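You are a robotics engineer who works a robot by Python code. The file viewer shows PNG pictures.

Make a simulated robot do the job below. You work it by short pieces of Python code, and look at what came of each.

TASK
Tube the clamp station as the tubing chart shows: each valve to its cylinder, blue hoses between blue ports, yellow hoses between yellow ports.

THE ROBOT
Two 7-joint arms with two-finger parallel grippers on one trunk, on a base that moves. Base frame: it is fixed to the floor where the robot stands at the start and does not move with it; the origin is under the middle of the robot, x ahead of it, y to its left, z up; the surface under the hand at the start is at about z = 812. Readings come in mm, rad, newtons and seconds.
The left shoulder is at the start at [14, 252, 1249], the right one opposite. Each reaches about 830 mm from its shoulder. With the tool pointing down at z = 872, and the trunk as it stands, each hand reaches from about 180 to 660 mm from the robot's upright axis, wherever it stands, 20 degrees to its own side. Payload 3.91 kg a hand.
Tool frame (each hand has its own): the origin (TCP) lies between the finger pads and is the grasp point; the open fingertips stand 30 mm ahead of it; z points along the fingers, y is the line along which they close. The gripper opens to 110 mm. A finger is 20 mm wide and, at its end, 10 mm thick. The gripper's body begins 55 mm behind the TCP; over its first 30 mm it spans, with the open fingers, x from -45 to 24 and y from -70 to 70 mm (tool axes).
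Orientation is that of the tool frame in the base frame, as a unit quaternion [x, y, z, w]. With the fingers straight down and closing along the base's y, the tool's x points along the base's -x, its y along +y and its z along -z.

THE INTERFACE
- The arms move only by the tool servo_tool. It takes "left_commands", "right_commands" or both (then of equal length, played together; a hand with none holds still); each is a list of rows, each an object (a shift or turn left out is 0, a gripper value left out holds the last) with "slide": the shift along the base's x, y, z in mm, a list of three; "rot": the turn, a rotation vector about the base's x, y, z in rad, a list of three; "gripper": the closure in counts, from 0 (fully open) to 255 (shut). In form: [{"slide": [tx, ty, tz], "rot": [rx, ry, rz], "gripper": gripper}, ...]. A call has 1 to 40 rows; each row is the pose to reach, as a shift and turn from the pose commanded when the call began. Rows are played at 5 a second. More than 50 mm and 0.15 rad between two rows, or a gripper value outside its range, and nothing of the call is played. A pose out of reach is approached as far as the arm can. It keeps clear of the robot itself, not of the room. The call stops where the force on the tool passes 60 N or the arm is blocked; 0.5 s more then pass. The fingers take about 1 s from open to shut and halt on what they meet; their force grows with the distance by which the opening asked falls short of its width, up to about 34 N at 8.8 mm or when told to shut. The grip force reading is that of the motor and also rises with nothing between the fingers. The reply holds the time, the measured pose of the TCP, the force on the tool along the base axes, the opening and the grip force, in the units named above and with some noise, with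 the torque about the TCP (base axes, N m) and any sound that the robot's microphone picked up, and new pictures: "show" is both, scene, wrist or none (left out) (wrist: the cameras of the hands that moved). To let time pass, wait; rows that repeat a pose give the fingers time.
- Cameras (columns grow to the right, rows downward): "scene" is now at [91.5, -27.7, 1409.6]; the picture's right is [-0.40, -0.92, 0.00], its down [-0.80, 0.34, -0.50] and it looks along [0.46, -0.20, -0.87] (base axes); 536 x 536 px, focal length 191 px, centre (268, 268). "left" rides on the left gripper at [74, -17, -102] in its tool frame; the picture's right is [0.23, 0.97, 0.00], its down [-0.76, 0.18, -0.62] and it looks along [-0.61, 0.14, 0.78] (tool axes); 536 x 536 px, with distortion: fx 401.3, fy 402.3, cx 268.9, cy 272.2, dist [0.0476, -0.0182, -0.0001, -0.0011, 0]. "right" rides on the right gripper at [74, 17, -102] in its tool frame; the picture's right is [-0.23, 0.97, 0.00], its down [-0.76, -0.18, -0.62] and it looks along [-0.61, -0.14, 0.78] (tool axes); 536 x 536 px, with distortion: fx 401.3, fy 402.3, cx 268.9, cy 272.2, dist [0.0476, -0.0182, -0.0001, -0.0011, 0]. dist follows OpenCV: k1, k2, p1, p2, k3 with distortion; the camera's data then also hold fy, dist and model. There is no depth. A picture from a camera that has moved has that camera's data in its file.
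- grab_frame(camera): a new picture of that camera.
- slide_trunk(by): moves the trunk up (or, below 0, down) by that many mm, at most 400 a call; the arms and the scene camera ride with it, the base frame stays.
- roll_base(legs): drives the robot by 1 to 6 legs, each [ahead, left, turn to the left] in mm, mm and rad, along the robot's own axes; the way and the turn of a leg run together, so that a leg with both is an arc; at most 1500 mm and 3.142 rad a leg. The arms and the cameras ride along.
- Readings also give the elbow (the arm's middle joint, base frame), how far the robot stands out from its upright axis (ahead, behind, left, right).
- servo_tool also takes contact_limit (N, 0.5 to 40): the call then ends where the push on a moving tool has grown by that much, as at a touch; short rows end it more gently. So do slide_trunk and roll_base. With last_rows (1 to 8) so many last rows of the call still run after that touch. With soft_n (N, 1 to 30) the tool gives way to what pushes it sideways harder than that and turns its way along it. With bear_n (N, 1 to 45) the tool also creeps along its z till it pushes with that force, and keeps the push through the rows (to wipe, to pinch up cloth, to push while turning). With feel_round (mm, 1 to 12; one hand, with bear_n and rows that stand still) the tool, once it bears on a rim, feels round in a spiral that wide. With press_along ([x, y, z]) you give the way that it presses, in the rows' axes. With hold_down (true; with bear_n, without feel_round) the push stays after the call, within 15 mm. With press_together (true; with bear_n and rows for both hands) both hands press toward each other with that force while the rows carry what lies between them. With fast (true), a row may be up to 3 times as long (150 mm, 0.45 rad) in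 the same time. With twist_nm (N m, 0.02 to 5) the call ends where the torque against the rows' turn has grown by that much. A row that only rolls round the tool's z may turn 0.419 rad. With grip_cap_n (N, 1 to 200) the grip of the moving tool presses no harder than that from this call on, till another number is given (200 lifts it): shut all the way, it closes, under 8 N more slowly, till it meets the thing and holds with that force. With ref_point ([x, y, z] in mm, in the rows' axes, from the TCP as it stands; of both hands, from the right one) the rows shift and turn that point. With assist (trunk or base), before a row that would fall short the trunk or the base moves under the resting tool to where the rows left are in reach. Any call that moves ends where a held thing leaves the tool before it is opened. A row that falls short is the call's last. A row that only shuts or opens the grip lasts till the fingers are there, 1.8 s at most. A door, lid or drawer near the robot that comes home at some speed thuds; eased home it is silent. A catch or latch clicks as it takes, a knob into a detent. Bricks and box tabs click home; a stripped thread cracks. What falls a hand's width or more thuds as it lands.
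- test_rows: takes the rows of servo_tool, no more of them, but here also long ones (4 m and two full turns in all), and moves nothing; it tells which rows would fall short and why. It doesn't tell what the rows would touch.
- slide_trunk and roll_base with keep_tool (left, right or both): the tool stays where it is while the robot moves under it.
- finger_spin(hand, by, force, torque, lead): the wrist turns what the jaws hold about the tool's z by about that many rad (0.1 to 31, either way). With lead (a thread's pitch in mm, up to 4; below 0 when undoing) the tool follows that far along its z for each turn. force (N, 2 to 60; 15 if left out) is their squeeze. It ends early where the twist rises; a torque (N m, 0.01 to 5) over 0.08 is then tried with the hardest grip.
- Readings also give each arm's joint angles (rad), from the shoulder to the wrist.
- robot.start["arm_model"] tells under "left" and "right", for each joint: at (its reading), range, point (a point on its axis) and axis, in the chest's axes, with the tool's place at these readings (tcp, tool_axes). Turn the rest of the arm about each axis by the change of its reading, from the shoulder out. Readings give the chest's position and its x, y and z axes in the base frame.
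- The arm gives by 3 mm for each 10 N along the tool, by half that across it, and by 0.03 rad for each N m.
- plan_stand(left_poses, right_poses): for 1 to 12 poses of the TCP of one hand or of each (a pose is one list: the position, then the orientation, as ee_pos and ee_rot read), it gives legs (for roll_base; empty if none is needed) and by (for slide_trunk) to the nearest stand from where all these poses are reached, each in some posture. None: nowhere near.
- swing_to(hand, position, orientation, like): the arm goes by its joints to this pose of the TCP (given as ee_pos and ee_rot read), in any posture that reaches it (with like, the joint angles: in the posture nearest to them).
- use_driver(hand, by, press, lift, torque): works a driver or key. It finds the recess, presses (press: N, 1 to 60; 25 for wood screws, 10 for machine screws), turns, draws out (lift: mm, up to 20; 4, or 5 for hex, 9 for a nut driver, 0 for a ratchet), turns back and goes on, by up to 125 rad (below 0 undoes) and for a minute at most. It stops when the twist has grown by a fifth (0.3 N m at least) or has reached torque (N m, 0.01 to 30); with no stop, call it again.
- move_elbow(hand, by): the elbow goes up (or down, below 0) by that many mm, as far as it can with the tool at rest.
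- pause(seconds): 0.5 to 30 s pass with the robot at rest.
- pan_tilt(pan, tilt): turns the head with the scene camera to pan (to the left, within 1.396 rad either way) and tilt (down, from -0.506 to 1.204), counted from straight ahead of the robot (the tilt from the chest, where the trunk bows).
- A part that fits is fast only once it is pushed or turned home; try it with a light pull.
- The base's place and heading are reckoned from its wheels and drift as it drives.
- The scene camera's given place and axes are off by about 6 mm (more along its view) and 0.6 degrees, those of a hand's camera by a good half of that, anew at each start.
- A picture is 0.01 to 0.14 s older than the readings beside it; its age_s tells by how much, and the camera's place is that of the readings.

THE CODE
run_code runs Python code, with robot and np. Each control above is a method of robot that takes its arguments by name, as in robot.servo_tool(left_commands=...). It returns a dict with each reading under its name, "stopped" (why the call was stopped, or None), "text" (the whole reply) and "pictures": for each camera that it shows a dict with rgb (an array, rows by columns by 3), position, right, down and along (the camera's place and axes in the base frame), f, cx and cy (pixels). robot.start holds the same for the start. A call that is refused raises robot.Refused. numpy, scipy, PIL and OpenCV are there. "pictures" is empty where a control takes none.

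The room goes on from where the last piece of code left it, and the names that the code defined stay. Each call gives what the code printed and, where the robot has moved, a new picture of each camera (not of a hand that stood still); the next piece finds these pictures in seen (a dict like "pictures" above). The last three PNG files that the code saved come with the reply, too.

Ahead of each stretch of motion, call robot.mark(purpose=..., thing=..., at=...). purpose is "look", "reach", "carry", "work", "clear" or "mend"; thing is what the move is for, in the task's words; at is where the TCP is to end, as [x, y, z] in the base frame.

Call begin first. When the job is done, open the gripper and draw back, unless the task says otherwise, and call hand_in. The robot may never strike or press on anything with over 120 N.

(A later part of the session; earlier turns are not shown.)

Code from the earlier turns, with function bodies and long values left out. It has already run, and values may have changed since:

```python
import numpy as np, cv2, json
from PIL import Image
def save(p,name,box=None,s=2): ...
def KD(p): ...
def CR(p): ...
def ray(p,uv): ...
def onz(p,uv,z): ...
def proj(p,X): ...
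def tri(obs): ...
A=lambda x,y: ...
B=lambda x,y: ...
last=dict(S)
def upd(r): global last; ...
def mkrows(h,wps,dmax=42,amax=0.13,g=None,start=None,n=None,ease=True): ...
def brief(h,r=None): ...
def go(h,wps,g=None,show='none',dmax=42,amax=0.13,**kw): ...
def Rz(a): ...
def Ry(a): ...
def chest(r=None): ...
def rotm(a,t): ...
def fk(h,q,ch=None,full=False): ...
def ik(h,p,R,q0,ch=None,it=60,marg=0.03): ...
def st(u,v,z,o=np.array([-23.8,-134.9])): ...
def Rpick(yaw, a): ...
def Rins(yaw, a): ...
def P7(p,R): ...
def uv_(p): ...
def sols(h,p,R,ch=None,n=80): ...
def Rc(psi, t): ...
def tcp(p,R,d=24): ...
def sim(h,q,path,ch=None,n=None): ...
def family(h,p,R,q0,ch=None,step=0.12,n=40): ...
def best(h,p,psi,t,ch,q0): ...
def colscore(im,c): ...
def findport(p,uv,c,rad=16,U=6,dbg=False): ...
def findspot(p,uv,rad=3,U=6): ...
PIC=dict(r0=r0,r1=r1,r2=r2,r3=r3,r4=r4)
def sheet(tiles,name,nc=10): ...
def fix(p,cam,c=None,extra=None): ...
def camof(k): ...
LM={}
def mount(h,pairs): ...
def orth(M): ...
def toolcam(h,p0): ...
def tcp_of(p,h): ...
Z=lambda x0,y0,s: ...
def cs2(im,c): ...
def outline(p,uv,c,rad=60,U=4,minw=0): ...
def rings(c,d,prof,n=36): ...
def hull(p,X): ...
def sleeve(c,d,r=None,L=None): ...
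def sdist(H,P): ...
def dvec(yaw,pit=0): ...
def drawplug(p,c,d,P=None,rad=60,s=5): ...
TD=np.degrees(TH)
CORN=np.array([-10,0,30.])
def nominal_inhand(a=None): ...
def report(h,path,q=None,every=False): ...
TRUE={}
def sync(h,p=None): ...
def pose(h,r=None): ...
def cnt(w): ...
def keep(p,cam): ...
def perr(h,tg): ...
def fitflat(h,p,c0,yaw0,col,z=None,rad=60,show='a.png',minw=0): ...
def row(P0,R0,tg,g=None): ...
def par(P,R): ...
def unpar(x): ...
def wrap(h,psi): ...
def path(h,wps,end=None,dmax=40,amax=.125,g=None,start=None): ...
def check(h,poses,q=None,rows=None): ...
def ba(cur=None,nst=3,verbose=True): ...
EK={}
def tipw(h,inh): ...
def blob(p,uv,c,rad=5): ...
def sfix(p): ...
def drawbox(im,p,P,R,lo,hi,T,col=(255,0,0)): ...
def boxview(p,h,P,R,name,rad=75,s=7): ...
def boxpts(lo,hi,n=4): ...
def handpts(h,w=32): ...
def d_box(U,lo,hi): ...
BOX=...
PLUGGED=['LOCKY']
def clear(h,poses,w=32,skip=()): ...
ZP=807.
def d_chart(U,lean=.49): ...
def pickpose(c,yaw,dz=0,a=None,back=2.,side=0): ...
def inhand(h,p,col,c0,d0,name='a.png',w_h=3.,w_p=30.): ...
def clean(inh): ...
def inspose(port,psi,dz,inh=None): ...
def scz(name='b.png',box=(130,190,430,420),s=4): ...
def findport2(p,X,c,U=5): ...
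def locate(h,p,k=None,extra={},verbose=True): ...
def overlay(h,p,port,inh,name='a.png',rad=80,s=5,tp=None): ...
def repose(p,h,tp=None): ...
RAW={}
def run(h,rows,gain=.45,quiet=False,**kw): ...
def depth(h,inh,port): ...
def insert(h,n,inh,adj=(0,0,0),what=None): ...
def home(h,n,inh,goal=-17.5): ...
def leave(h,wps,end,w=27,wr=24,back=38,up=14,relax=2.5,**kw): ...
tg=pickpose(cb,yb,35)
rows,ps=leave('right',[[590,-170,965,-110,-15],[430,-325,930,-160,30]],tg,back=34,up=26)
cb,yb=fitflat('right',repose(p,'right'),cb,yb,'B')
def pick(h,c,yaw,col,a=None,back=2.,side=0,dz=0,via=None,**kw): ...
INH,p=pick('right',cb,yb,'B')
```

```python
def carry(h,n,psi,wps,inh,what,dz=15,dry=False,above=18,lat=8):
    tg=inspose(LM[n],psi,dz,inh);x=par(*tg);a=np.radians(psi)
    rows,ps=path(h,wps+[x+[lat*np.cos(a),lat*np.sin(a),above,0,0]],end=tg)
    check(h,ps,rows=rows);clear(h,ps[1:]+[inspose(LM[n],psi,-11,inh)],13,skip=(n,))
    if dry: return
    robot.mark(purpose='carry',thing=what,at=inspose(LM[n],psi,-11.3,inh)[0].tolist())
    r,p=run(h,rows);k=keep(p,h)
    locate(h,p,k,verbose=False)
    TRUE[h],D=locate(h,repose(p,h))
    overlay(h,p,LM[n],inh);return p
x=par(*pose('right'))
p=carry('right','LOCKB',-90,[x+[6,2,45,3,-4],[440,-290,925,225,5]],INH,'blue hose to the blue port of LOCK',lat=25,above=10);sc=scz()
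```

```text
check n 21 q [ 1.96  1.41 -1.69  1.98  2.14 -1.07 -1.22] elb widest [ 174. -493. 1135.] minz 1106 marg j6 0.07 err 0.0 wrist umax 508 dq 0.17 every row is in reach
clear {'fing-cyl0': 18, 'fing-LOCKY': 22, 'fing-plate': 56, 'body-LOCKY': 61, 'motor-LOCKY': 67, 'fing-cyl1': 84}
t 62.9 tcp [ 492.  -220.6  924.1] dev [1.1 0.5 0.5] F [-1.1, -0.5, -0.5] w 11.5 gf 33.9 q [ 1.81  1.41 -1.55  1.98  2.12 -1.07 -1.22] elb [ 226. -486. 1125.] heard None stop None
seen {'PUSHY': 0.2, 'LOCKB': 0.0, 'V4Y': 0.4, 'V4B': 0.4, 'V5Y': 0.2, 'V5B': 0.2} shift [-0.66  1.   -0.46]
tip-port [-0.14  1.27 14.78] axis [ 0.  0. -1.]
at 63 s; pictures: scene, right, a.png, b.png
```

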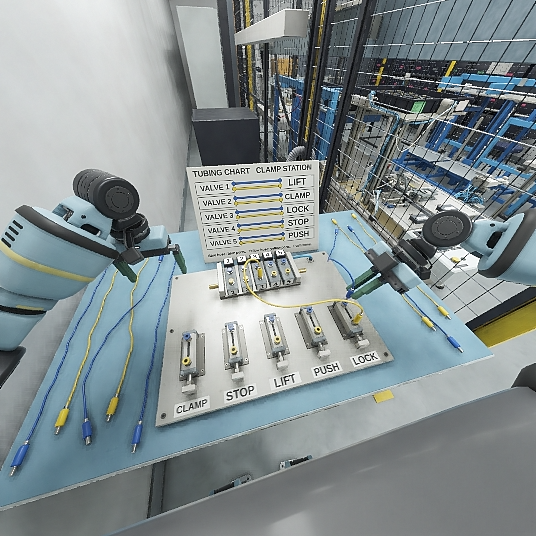

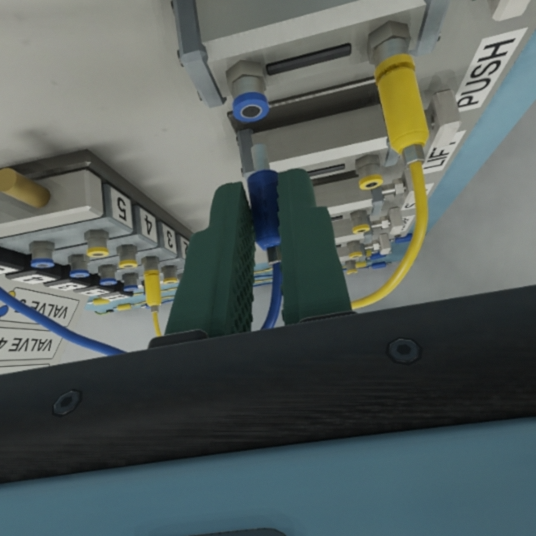

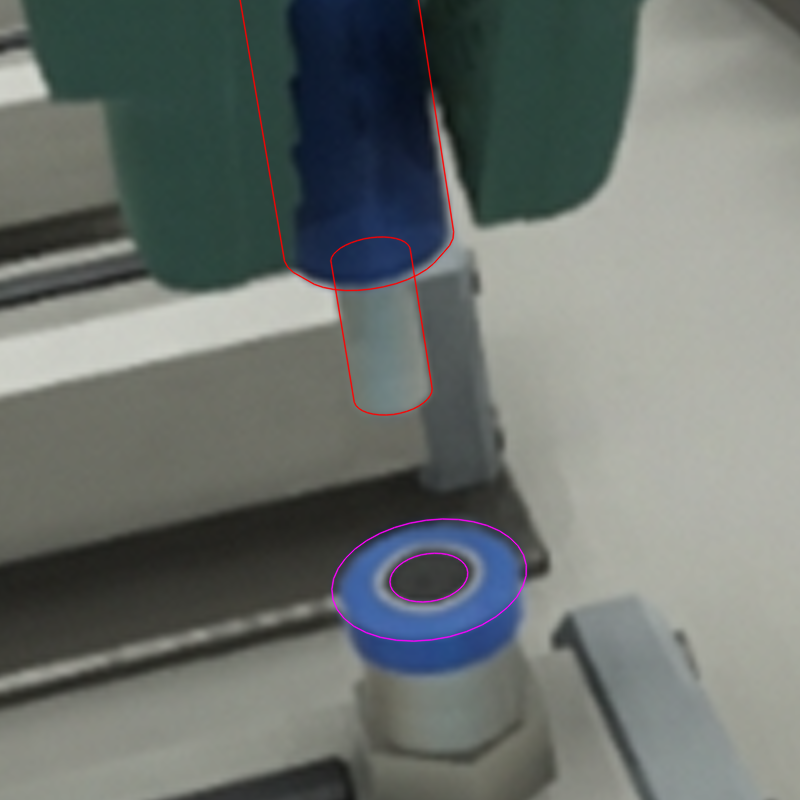

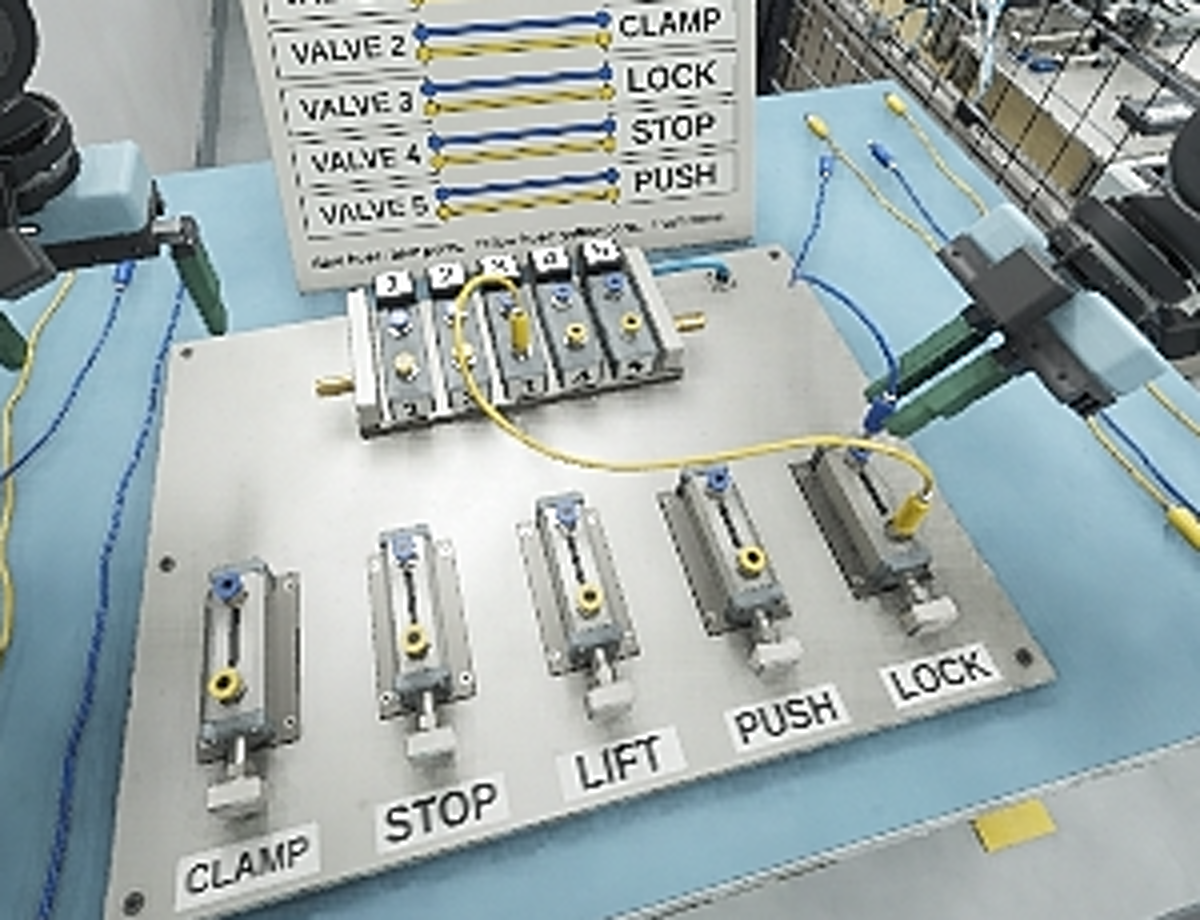

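```python
def insert(h,n,inh,adj=(0,0,0),what=None):
    port=LM[n];off=tipw(h,inh)-port-np.array(adj);P0=pose(h)[0]
    robot.mark(purpose='work',thing=what or 'push the hose home into port '+n,at=(P0-off-[0,0,11.3]).tolist())
    zs=[z for z in(10,5.5,2,-1,-4,-6.5) if z<off[2]-1.5]
    rows=[{'slide':[-off[0],-off[1],z-off[2]]} for z in zs]
    r,p=run(h,rows,contact_limit=10,gain=0);d=depth(h,inh,port);print('   depth',d)
    if d[2]>-2.5 : print('NOT IN');return False,p
    return home(h,n,inh)
def home(h,n,inh,goal=-18.5):
    port=LM[n];z0=(tipw(h,inh)-port)[2]
    rows=[{'slide':[0,0,z]} for z in np.linspace(0,goal-z0,5)[1:]]
    r,p=run(h,rows,contact_limit=28,gain=0);d=depth(h,inh,port);print('   depth',d)
    if 'snap' not in str(r.get('heard')): print('NO SNAP');return False,p
    z0=(tipw(h,inh)-port)[2];up=-8.0-z0
    r,p=run(h,[{'slide':[0,0,up*.6]},{'slide':[0,0,up]}],gain=0);print('   depth',depth(h,inh,port))
    ok=r[h+'_force'][2]<-3.5
    if ok: PLUGGED.append(n)
    else: print('PULL?')
    return ok,p
ok,p=insert('right','LOCKB',INH,what='push the blue hose into the blue port of LOCK')
overlay('right',p,LM['LOCKB'],INH,tp=RAW['right']);sc=scz('b.png',(300,195,400,295),9)
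```

```text
t 64.5 tcp [ 492.1 -222.8  903.3] dev [ 0.8 -1.7  1.2] F [-0.7, -0.6, 3.2] w 11.5 gf 33.5 q [ 1.87  1.4  -1.67  1.96  2.13 -1.03 -1.27] elb [ 222. -481. 1122.] heard None stop None
   depth [ 0.95 -1.67 -5.25]
t 65.6 tcp [ 491.6 -222.6  898.1] dev [ 0.4 -1.4  8. ] F [-1.2, -1.1, 13.3] w 11.5 gf 33.3 q [ 1.84  1.39 -1.67  1.95  2.14 -1.01 -1.3 ] elb [ 228. -483. 1122.] heard snap stop None
   depth [  0.57  -1.01 -10.26]
t 66.3 tcp [ 491.1 -221.8  896.4] dev [-0.1 -0.6 -4.2] F [1.0, 0.4, -7.8] w 11.5 gf 34.0 q [ 1.85  1.39 -1.67  1.96  2.12 -1.02 -1.27] elb [ 228. -483. 1122.] heard None stop None
   depth [ -0.05  -0.7  -12.26]
tip-port [ -0.05  -0.7  -12.26] axis [ 0. -0. -1.]
at 66 s; pictures: scene, right, a.png, b.png
```

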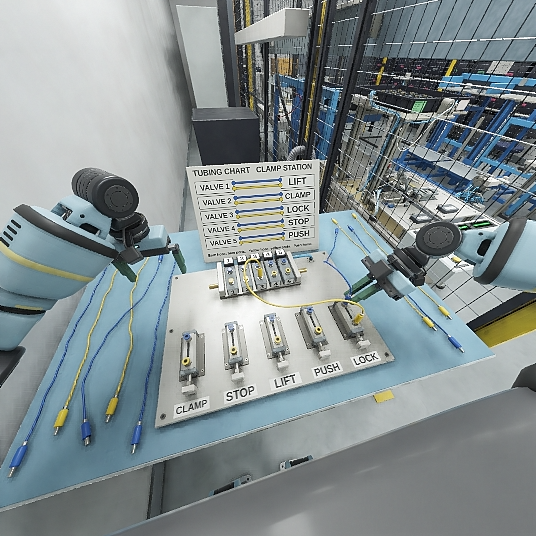

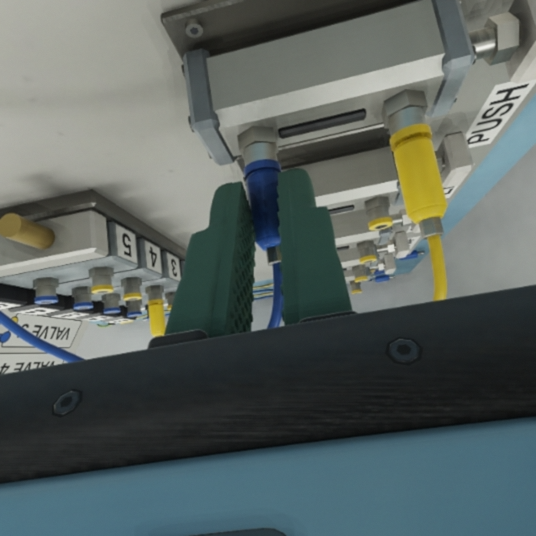

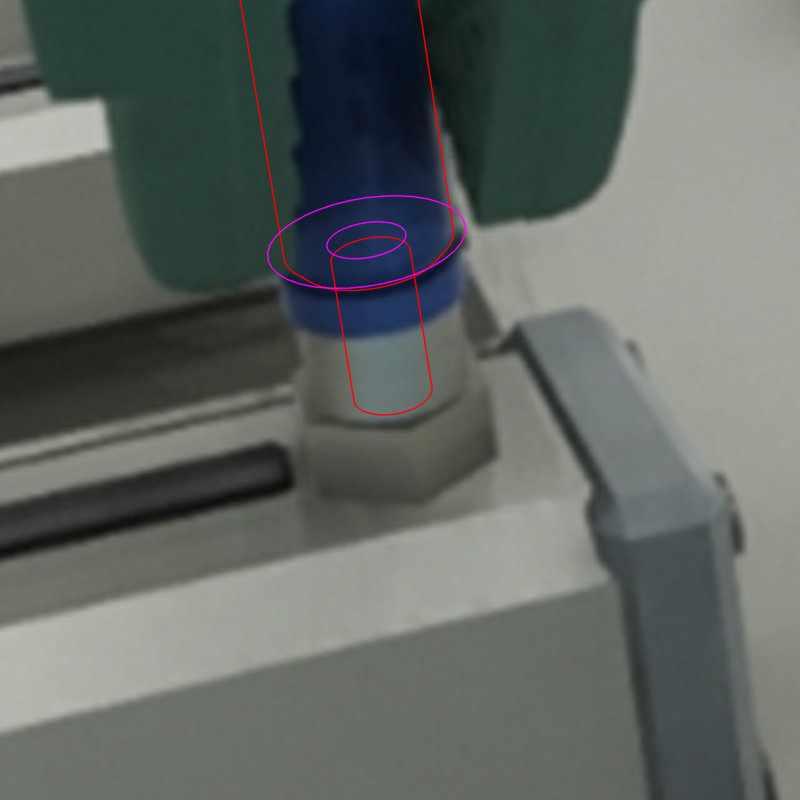

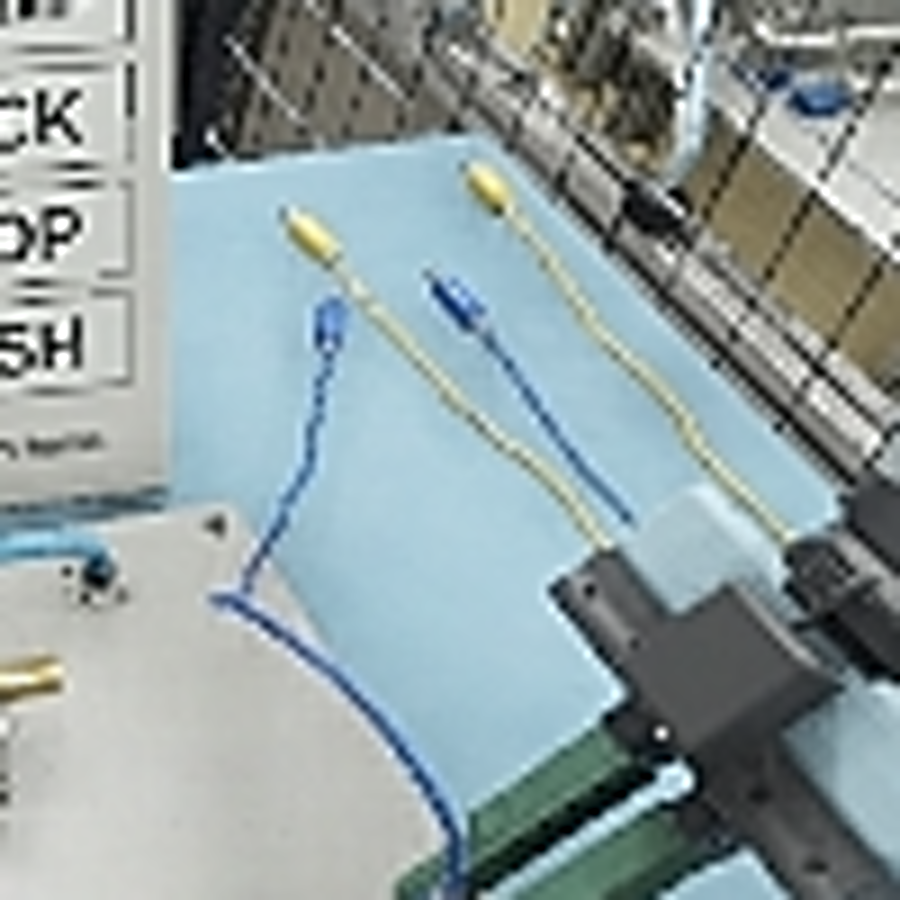

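```python
def scplug(p,zf,c,back,z=None):
    z=z or ZP;a=onz(sfix(p),zf(*c),z);b=onz(sfix(p),zf(*back),z-2);y=np.arctan2(*(a-b)[1::-1]);print('scene plug',uv_(a),'yaw %.0f'%(np.degrees(y)-TD));return a,y
cf,yf=scplug(sc,Z(300,195,9),(329,322),(318,420))
clear('right',[pickpose(cf,yf)],27)
tg=pickpose(cf,np.radians(-22+TD),40)
rows,ps=leave('right',[[540,-320,945,-70,-12],[720,-345,905,-35,35]],tg,back=45,up=14,relax=3.5)
check('right',ps,rows=rows);clear('right',ps,27,skip=('LOCKB',))
```

```text
scene plug [ 836.24 -372.49  807.  ] yaw -31
clear {'body-chart': 15, 'motor-table': 27, 'wrist-chart': 41, 'body-table': 44, 'motor-chart': 45, 'motor-plate': 47}
check n 19 q [ 1.85  0.76 -1.75  1.05  0.75 -0.69 -1.93] elb widest [ 205. -489. 1128.] minz 1088 marg j6 0.40 err 0.1 wrist umax 684 dq 0.19 every row is in reach
clear {'fing-LOCKY': 22, 'fing-cyl0': 28, 'body-chart': 33, 'fing-plate': 62, 'fing-chart': 63, 'motor-chart': 65}
at 66 s; pictures: scene
```

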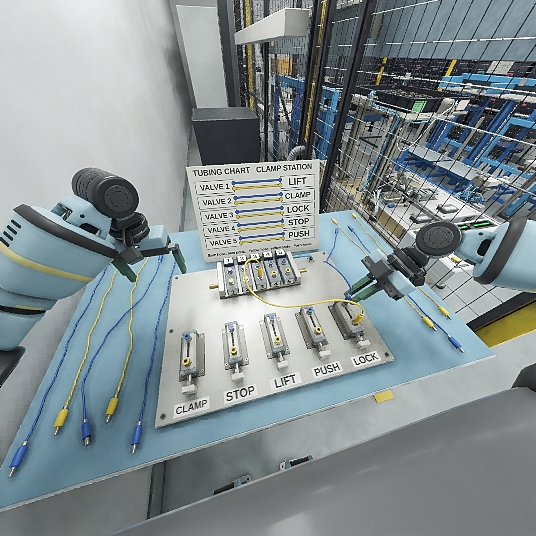

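```python
robot.mark(purpose='reach',thing='far plug of the first blue hose',at=pickpose(cf,yf)[0].tolist())
r,p=run('right',rows);perr('right',tg)
cf,yf=fitflat('right',repose(p,'right'),cf,yf,'B');clear('right',[pickpose(cf,yf)],27)
```

```text
t 71.1 tcp [ 817.3 -363.9  867.7] dev [-1.4  1.9  0.1] F [-0.8, 0.3, -0.6] w 27.5 gf 0.0 q [ 1.87  0.76 -1.77  1.07  0.75 -0.69 -1.92] elb [ 396. -371. 1091.] heard None stop None
   pose err [-0.64  0.86  0.04] [1.46 0.27 1.42] mrad
plug [ 835.92 -371.07  807.  ] yaw -29.7 res 0.49 n 214
clear {'body-chart': 15, 'motor-table': 27, 'wrist-chart': 42, 'body-table': 44, 'motor-chart': 46, 'motor-plate': 47}
at 71 s; pictures: scene, right, a.png
```

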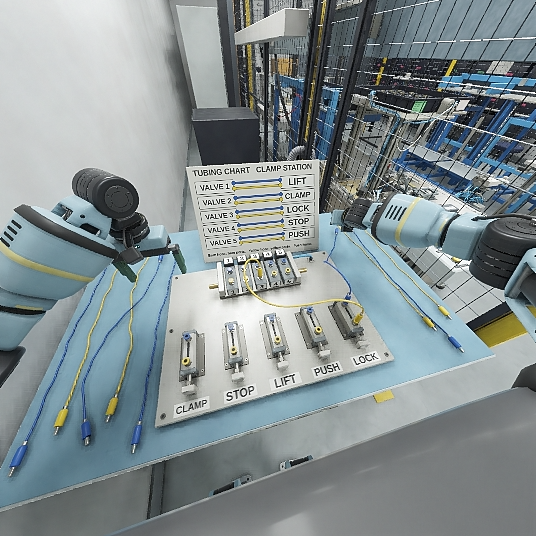

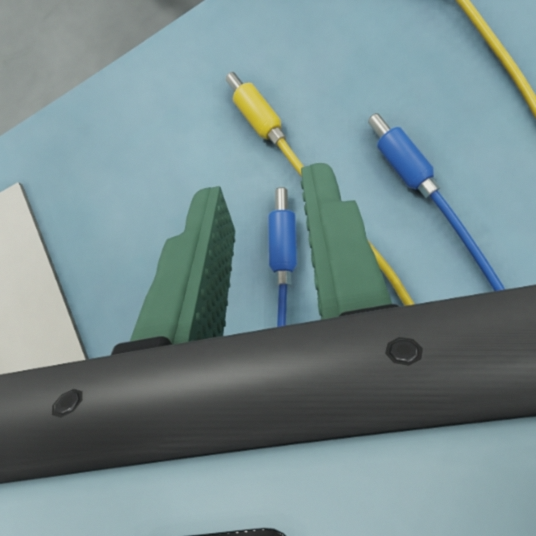

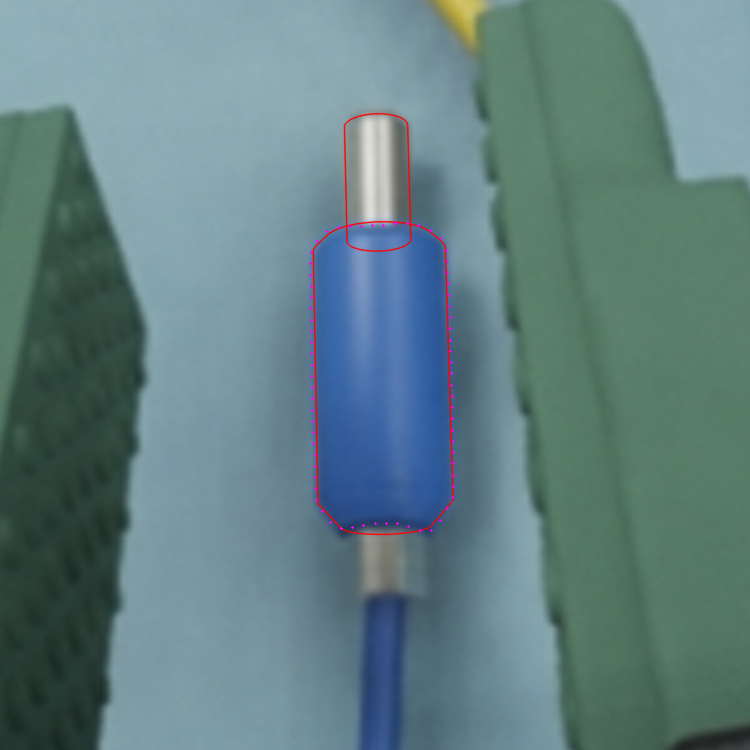

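```python
INH,p=pick('right',cf,np.radians(-25+TD),'B')
assert 10.5<last['right_grip_width']<12.5
Image.open('a.png').save('c.png')
x=par(*pose('right'))
p=carry('right','V3B',-88,[x+[-22,2,28,0,0],[745,-310,920,-35,35],[675,-130,960,-70,-18]],INH,'blue hose from LOCK to the blue port of valve 3',lat=14);sc=scz()
```

```text
t 72.7 tcp [ 817.9 -364.7  827.5] dev [-1.4 -1.3 -0.2] F [0.3, -0.8, 0.2] w 11.7 gf 34.1 q [ 1.79  0.7  -1.77  0.97  0.69 -0.67 -1.83] elb [ 405. -352. 1067.] heard None stop None
   corner z 800.6
inhand [-4.09  0.03 27.13] [ 0.64 -0.01  0.77] dx [-0.39 -0.02 -0.    0.03 -0.01] res 0.71 n 104
check n 20 q [ 1.76  0.59 -1.32  1.33  1.9  -1.19 -1.  ] elb widest [ 371. -400. 1114.] minz 1068 marg j6 0.35 err 0.1 wrist umax 699 dq 0.19 every row is in reach
clear {'fing-solen': 3, 'fing-V3Y': 11, 'fing-valves': 12, 'fing-V4B': 21, 'fing-V4Y': 23, 'fing-silenc': 25}
t 77.3 tcp [671.4 -23.2 924.7] dev [-0.  -0.5 -1.1] F [0.9, -0.1, -0.3] w 11.6 gf 33.3 q [ 1.76  0.59 -1.32  1.33  1.9  -1.19 -1.  ] elb [ 424. -325. 1070.] heard None stop None
seen {'V1Y': 0.3, 'V3B': 0.2} shift [ 0.32  1.1  -0.63]
tip-port [ 0.28  0.89 13.88] axis [-0.  0. -1.]
at 77 s; pictures: scene, right, c.png, a.png, b.png
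```

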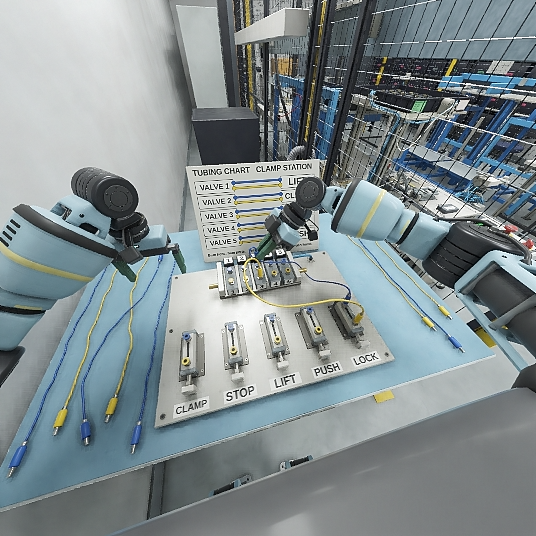

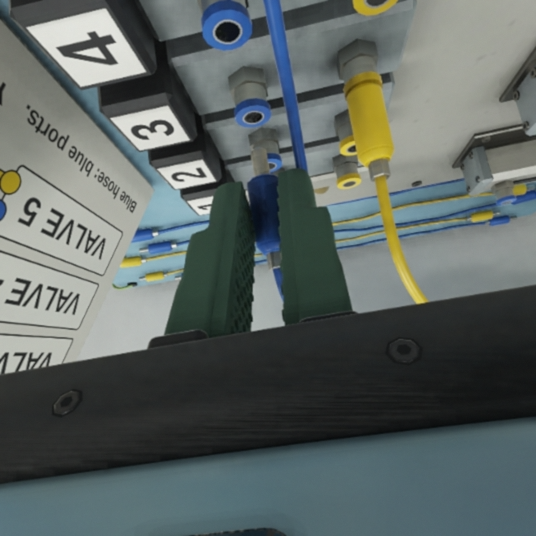

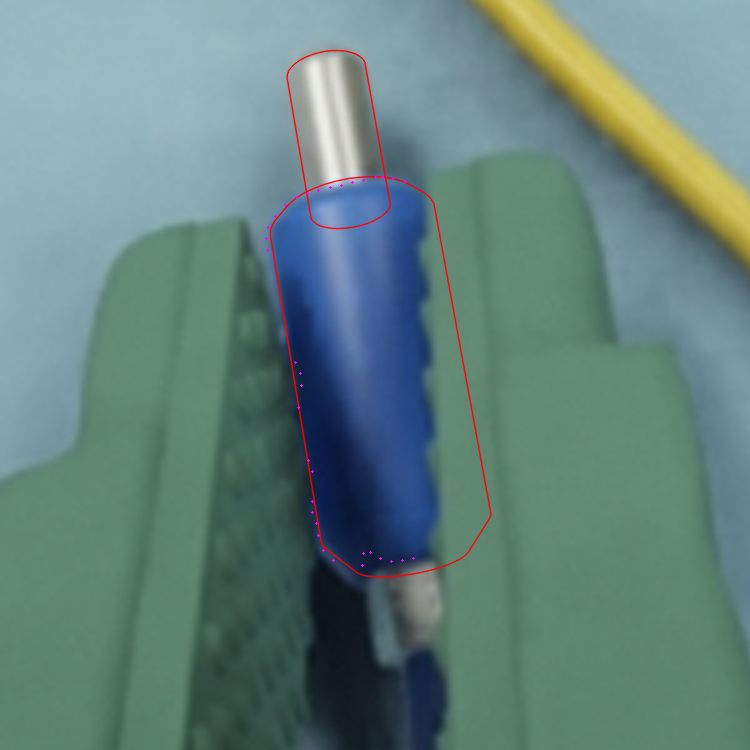

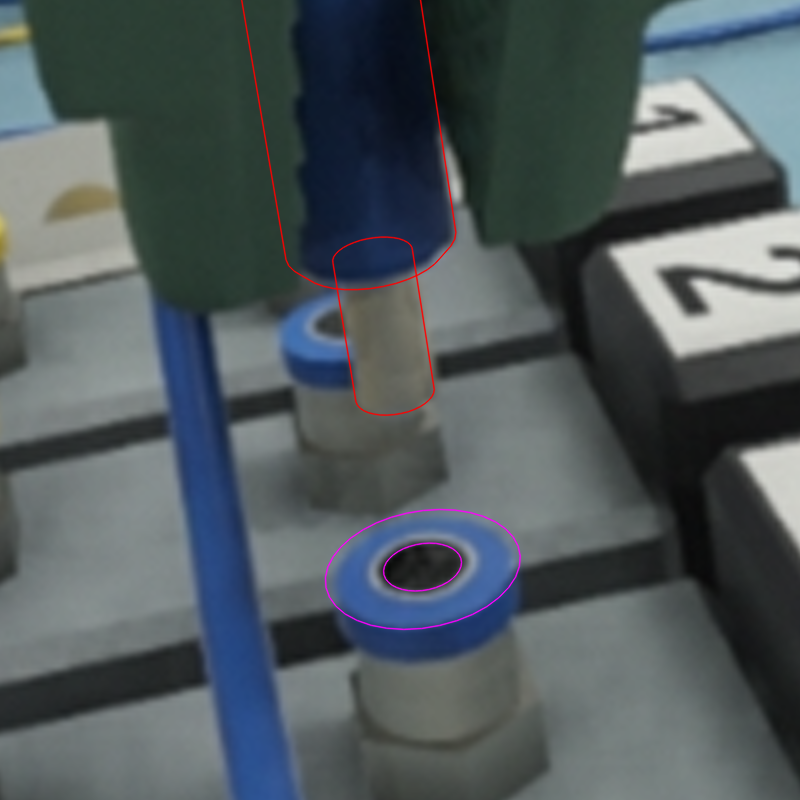

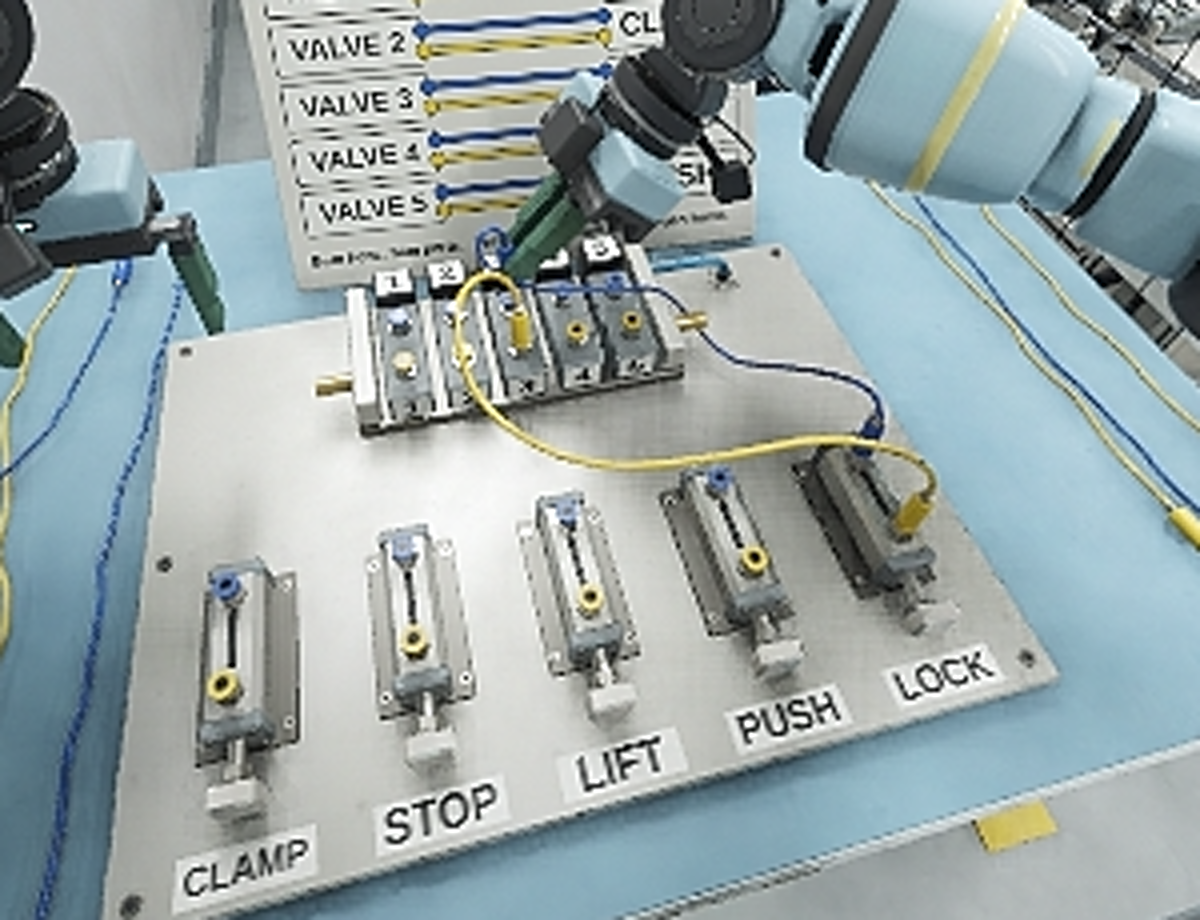

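```python
pa=fix(repose(p,'right'),'right');pb=fix(PIC['r17'],'right',extra=EK['r17'])
save(pa,'a.png',(80,40,280,240),5);save(pb,'b.png',(0,60,200,260),5)
```

```text
at 77 s; pictures: a.png, b.png
```

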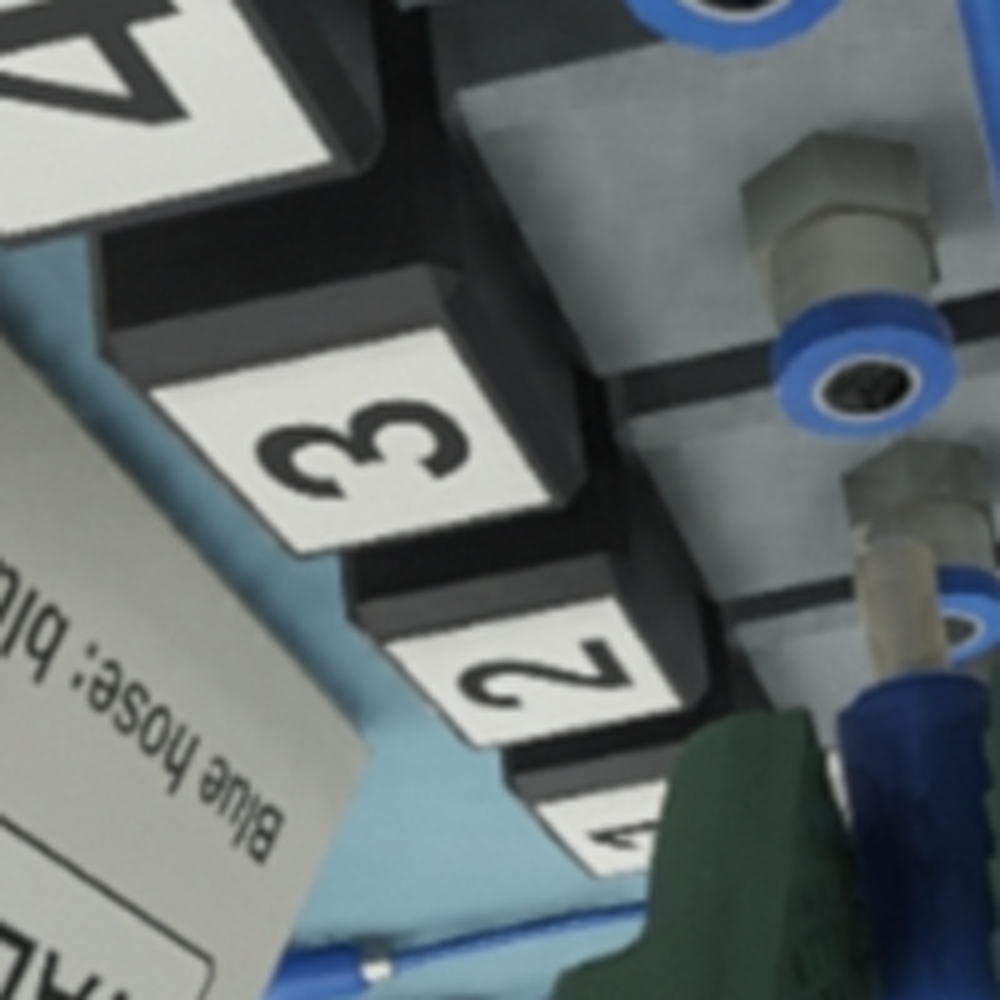

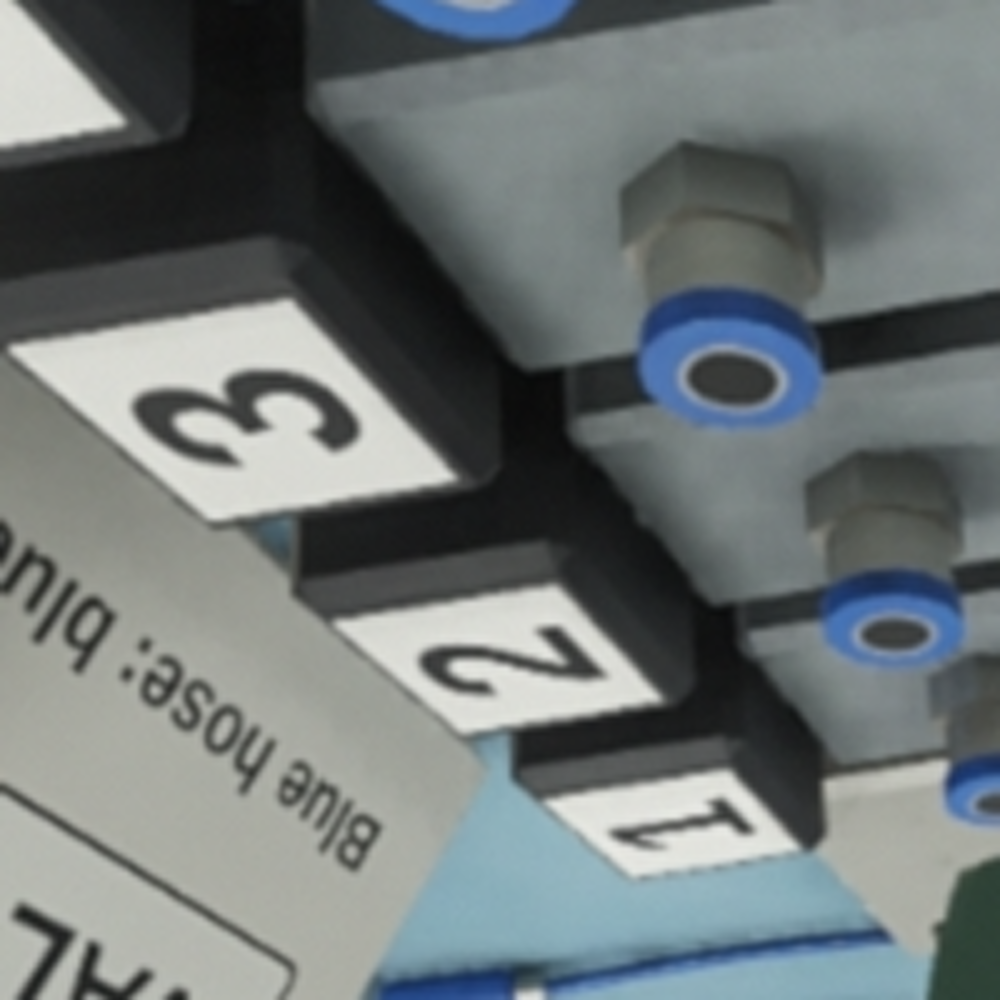

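```python
za=Z(80,40,5);zb=Z(0,60,5);so=[]
for a,b in [((440,328),(292,298)),((550,502),(455,480)),((152,388),(10,347))]:
    X,e=tri([(pa,za(*a)),(pb,zb(*b))]);so.append(uv_(X));print(uv_(X),e)
BOX['solen']=((min(s[0] for s in so)-4,-104,800),(735,102,max(s[2] for s in so)))
clear('right',[inspose(LM['V3B'],-88,-11.3,INH)],24,skip=('V3B',))
assert BOX['solen'][0][0]>694.5 or BOX['solen'][1][2]<867
ok,p=insert('right','V3B',INH,what='push the blue hose into the blue port of valve 3')
overlay('right',p,LM['V3B'],INH,tp=RAW['right']);sc=scz()
```

```text
[699.39 -14.1  863.47] [0.07, 0.07]
[699.11   8.29 864.75] [0.07, 0.07]
[721.62 -13.71 862.93] [0.05, 0.05]
clear {'fing-V3Y': 5, 'fing-solen': 6, 'fing-valves': 12, 'fing-V4B': 21, 'fing-V4Y': 21, 'fing-silenc': 25}
t 78.9 tcp [671.7 -22.3 907.6] dev [0.4 0.3 3.3] F [-0.4, 1.6, 4.9] w 11.6 gf 34.2 q [ 1.74  0.59 -1.34  1.32  1.91 -1.16 -1.04] elb [ 422. -320. 1063.] heard None stop None
   depth [ 0.55  0.63 -3.  ]
t 80.1 tcp [672.1 -22.8 898.7] dev [ 0.7 -0.2  6.4] F [-2.8, 1.2, 9.5] w 11.6 gf 33.8 q [ 1.72  0.58 -1.33  1.3   1.91 -1.15 -1.06] elb [ 421. -319. 1056.] heard snap stop None
   depth [  0.68   0.29 -11.89]
t 80.7 tcp [672.  -22.2 899.7] dev [ 0.7  0.4 -3.1] F [1.9, 3.3, -7.0] w 11.6 gf 34.3 q [ 1.72  0.59 -1.34  1.31  1.9  -1.16 -1.04] elb [ 418. -319. 1054.] heard None stop None
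   depth [  0.59   0.39 -11.12]
tip-port [  0.59   0.39 -11.12] axis [-0. -0. -1.]
at 81 s; pictures: scene, right, a.png, b.png
```

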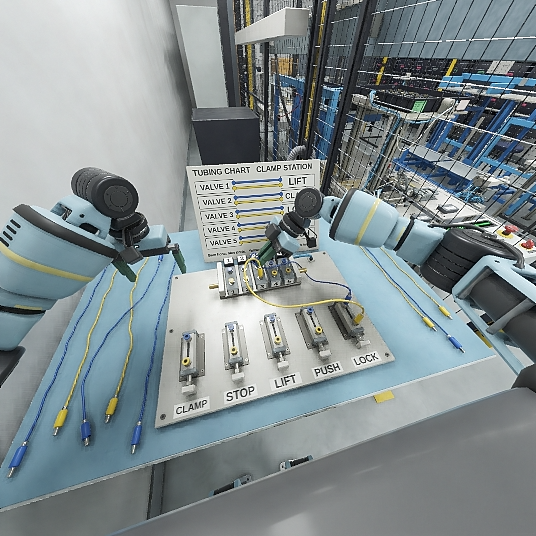

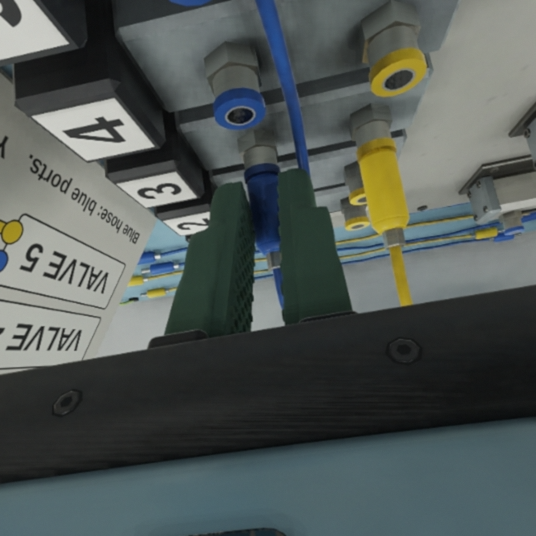

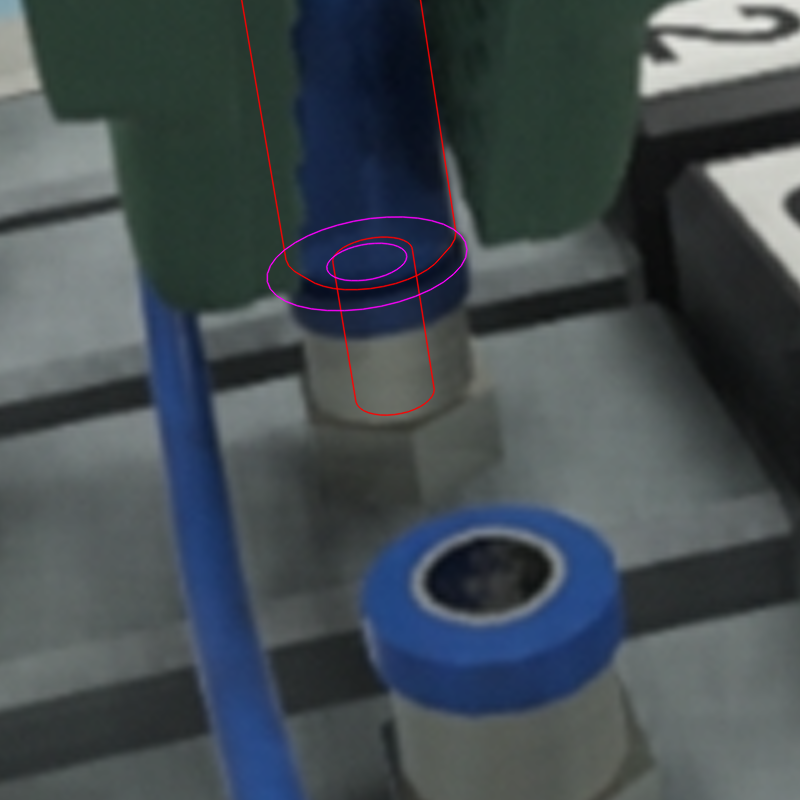

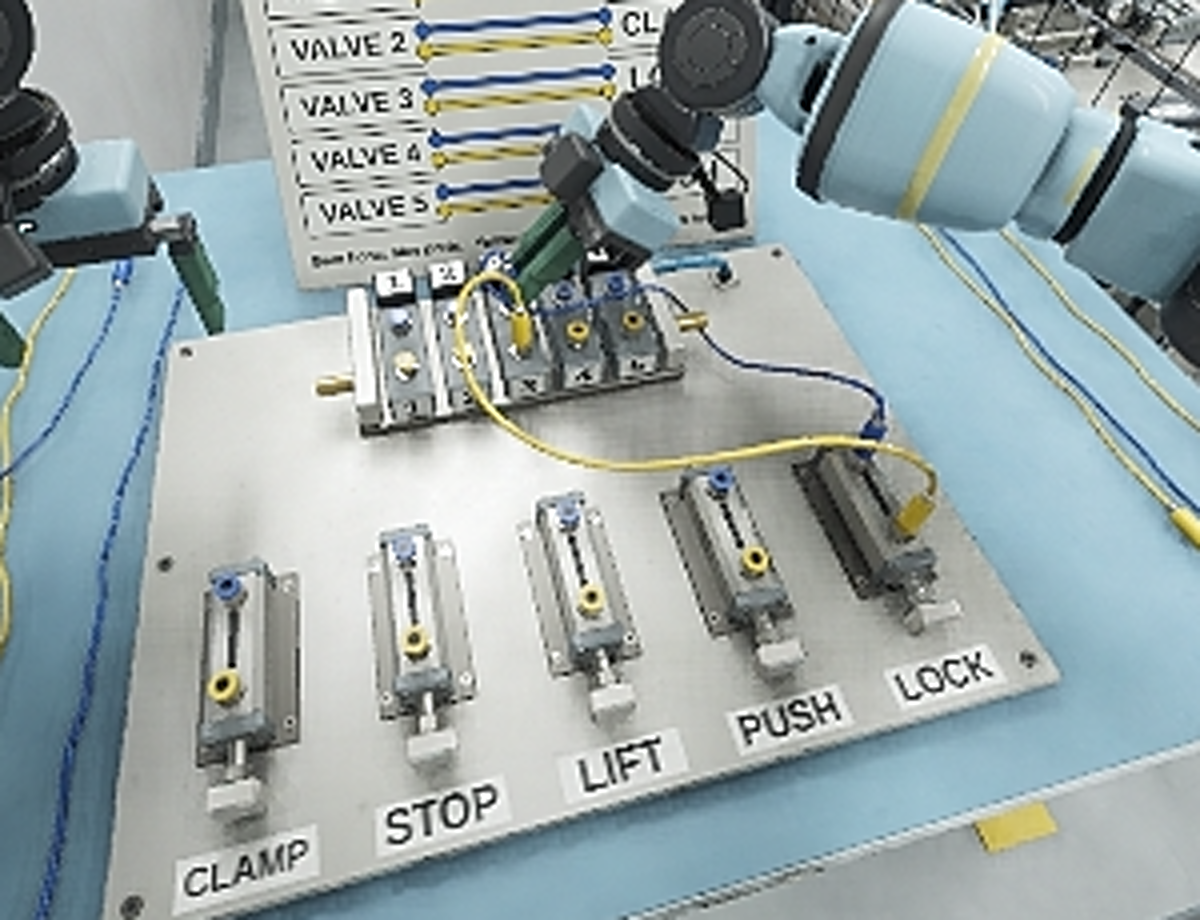

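```python
cb,yb=fitflat('right',PIC['r11'],st(341,-449,ZP),np.radians(180+TD),'B',show=None,rad=45)
tg=pickpose(cb,yb,35)
rows,ps=leave('right',[[630,-170,985,-110,-15],[440,-400,935,-160,30]],tg,back=30,up=34,wr=21,relax=3)
q=check('right',ps,rows=rows);clear('right',ps,24,skip=('V3B',))
check('right',[pickpose(cb,yb)],q);clear('right',[pickpose(cb,yb)],27)
print([uv_(fk('right',ik('right',*w,q)[0],full=True)[2][3]).round(0) for w in ps[-6:]])
```

```text
plug [ 344.21 -449.49  806.99] yaw 180.9 res 0.43 n 186
check n 21 q [ 2.08  1.36 -2.1   1.6   1.75 -1.94  0.21] elb widest [ 237. -481. 1140.] minz 1065 marg j6 0.00 err 0.0 wrist umax 677 dq 0.18 every row is in reach
clear {'fing-V3Y': 12, 'fing-V4B': 22, 'fing-solen': 23, 'fing-V4Y': 25, 'fing-valves': 29, 'fing-silenc': 42}
check n 1 q [ 2.01  1.31 -2.13  1.54  1.75 -1.84  0.18] elb widest [ 253. -475. 1120.] minz 1120 marg j6 0.17 err 0.0 wrist umax 508 dq 0.00 
clear {'motor-table': 27, 'body-table': 44, 'wrist-table': 67, 'body-side': 87, 'wrist-side': 89, 'fing-side': 115}
[array([ 256., -474., 1163.]), array([ 249., -477., 1161.]), array([ 243., -479., 1157.]), array([ 238., -481., 1143.]), array([ 237., -481., 1132.]), array([ 237., -481., 1129.])]
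at 81 s; pictures: scene
```

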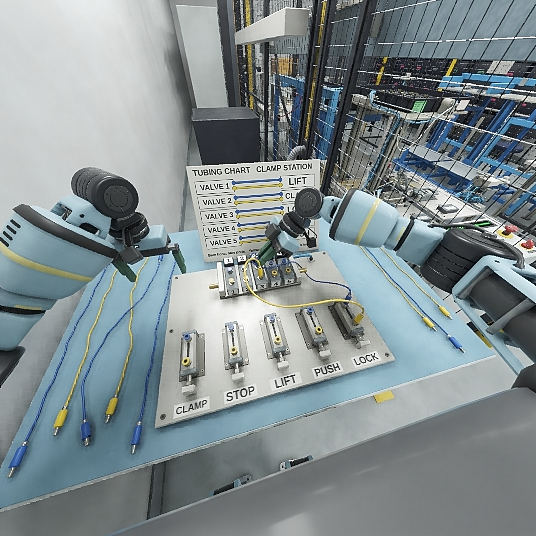

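```python
robot.mark(purpose='reach',thing='near plug of the second blue hose',at=pickpose(cb,yb)[0].tolist())
r,p=run('right',rows);perr('right',tg)
cb,yb=fitflat('right',repose(p,'right'),cb,yb,'B');sc=scz()
```

```text
t 85.7 tcp [ 365.6 -451.4  863.2] dev [ 2.4 -2.7  0.5] F [0.4, 0.0, 0.1] w 27.3 gf 0.1 q [ 2.02  1.35 -2.04  1.57  1.74 -1.95  0.2 ] elb [ 240. -482. 1128.] heard None stop None
   pose err [ 1.08 -1.2   0.24] [-1.07  1.25 -0.5 ] mrad
plug [ 343.87 -446.96  806.99] yaw 181.1 res 0.14 n 212
at 86 s; pictures: scene, right, a.png, b.png
```

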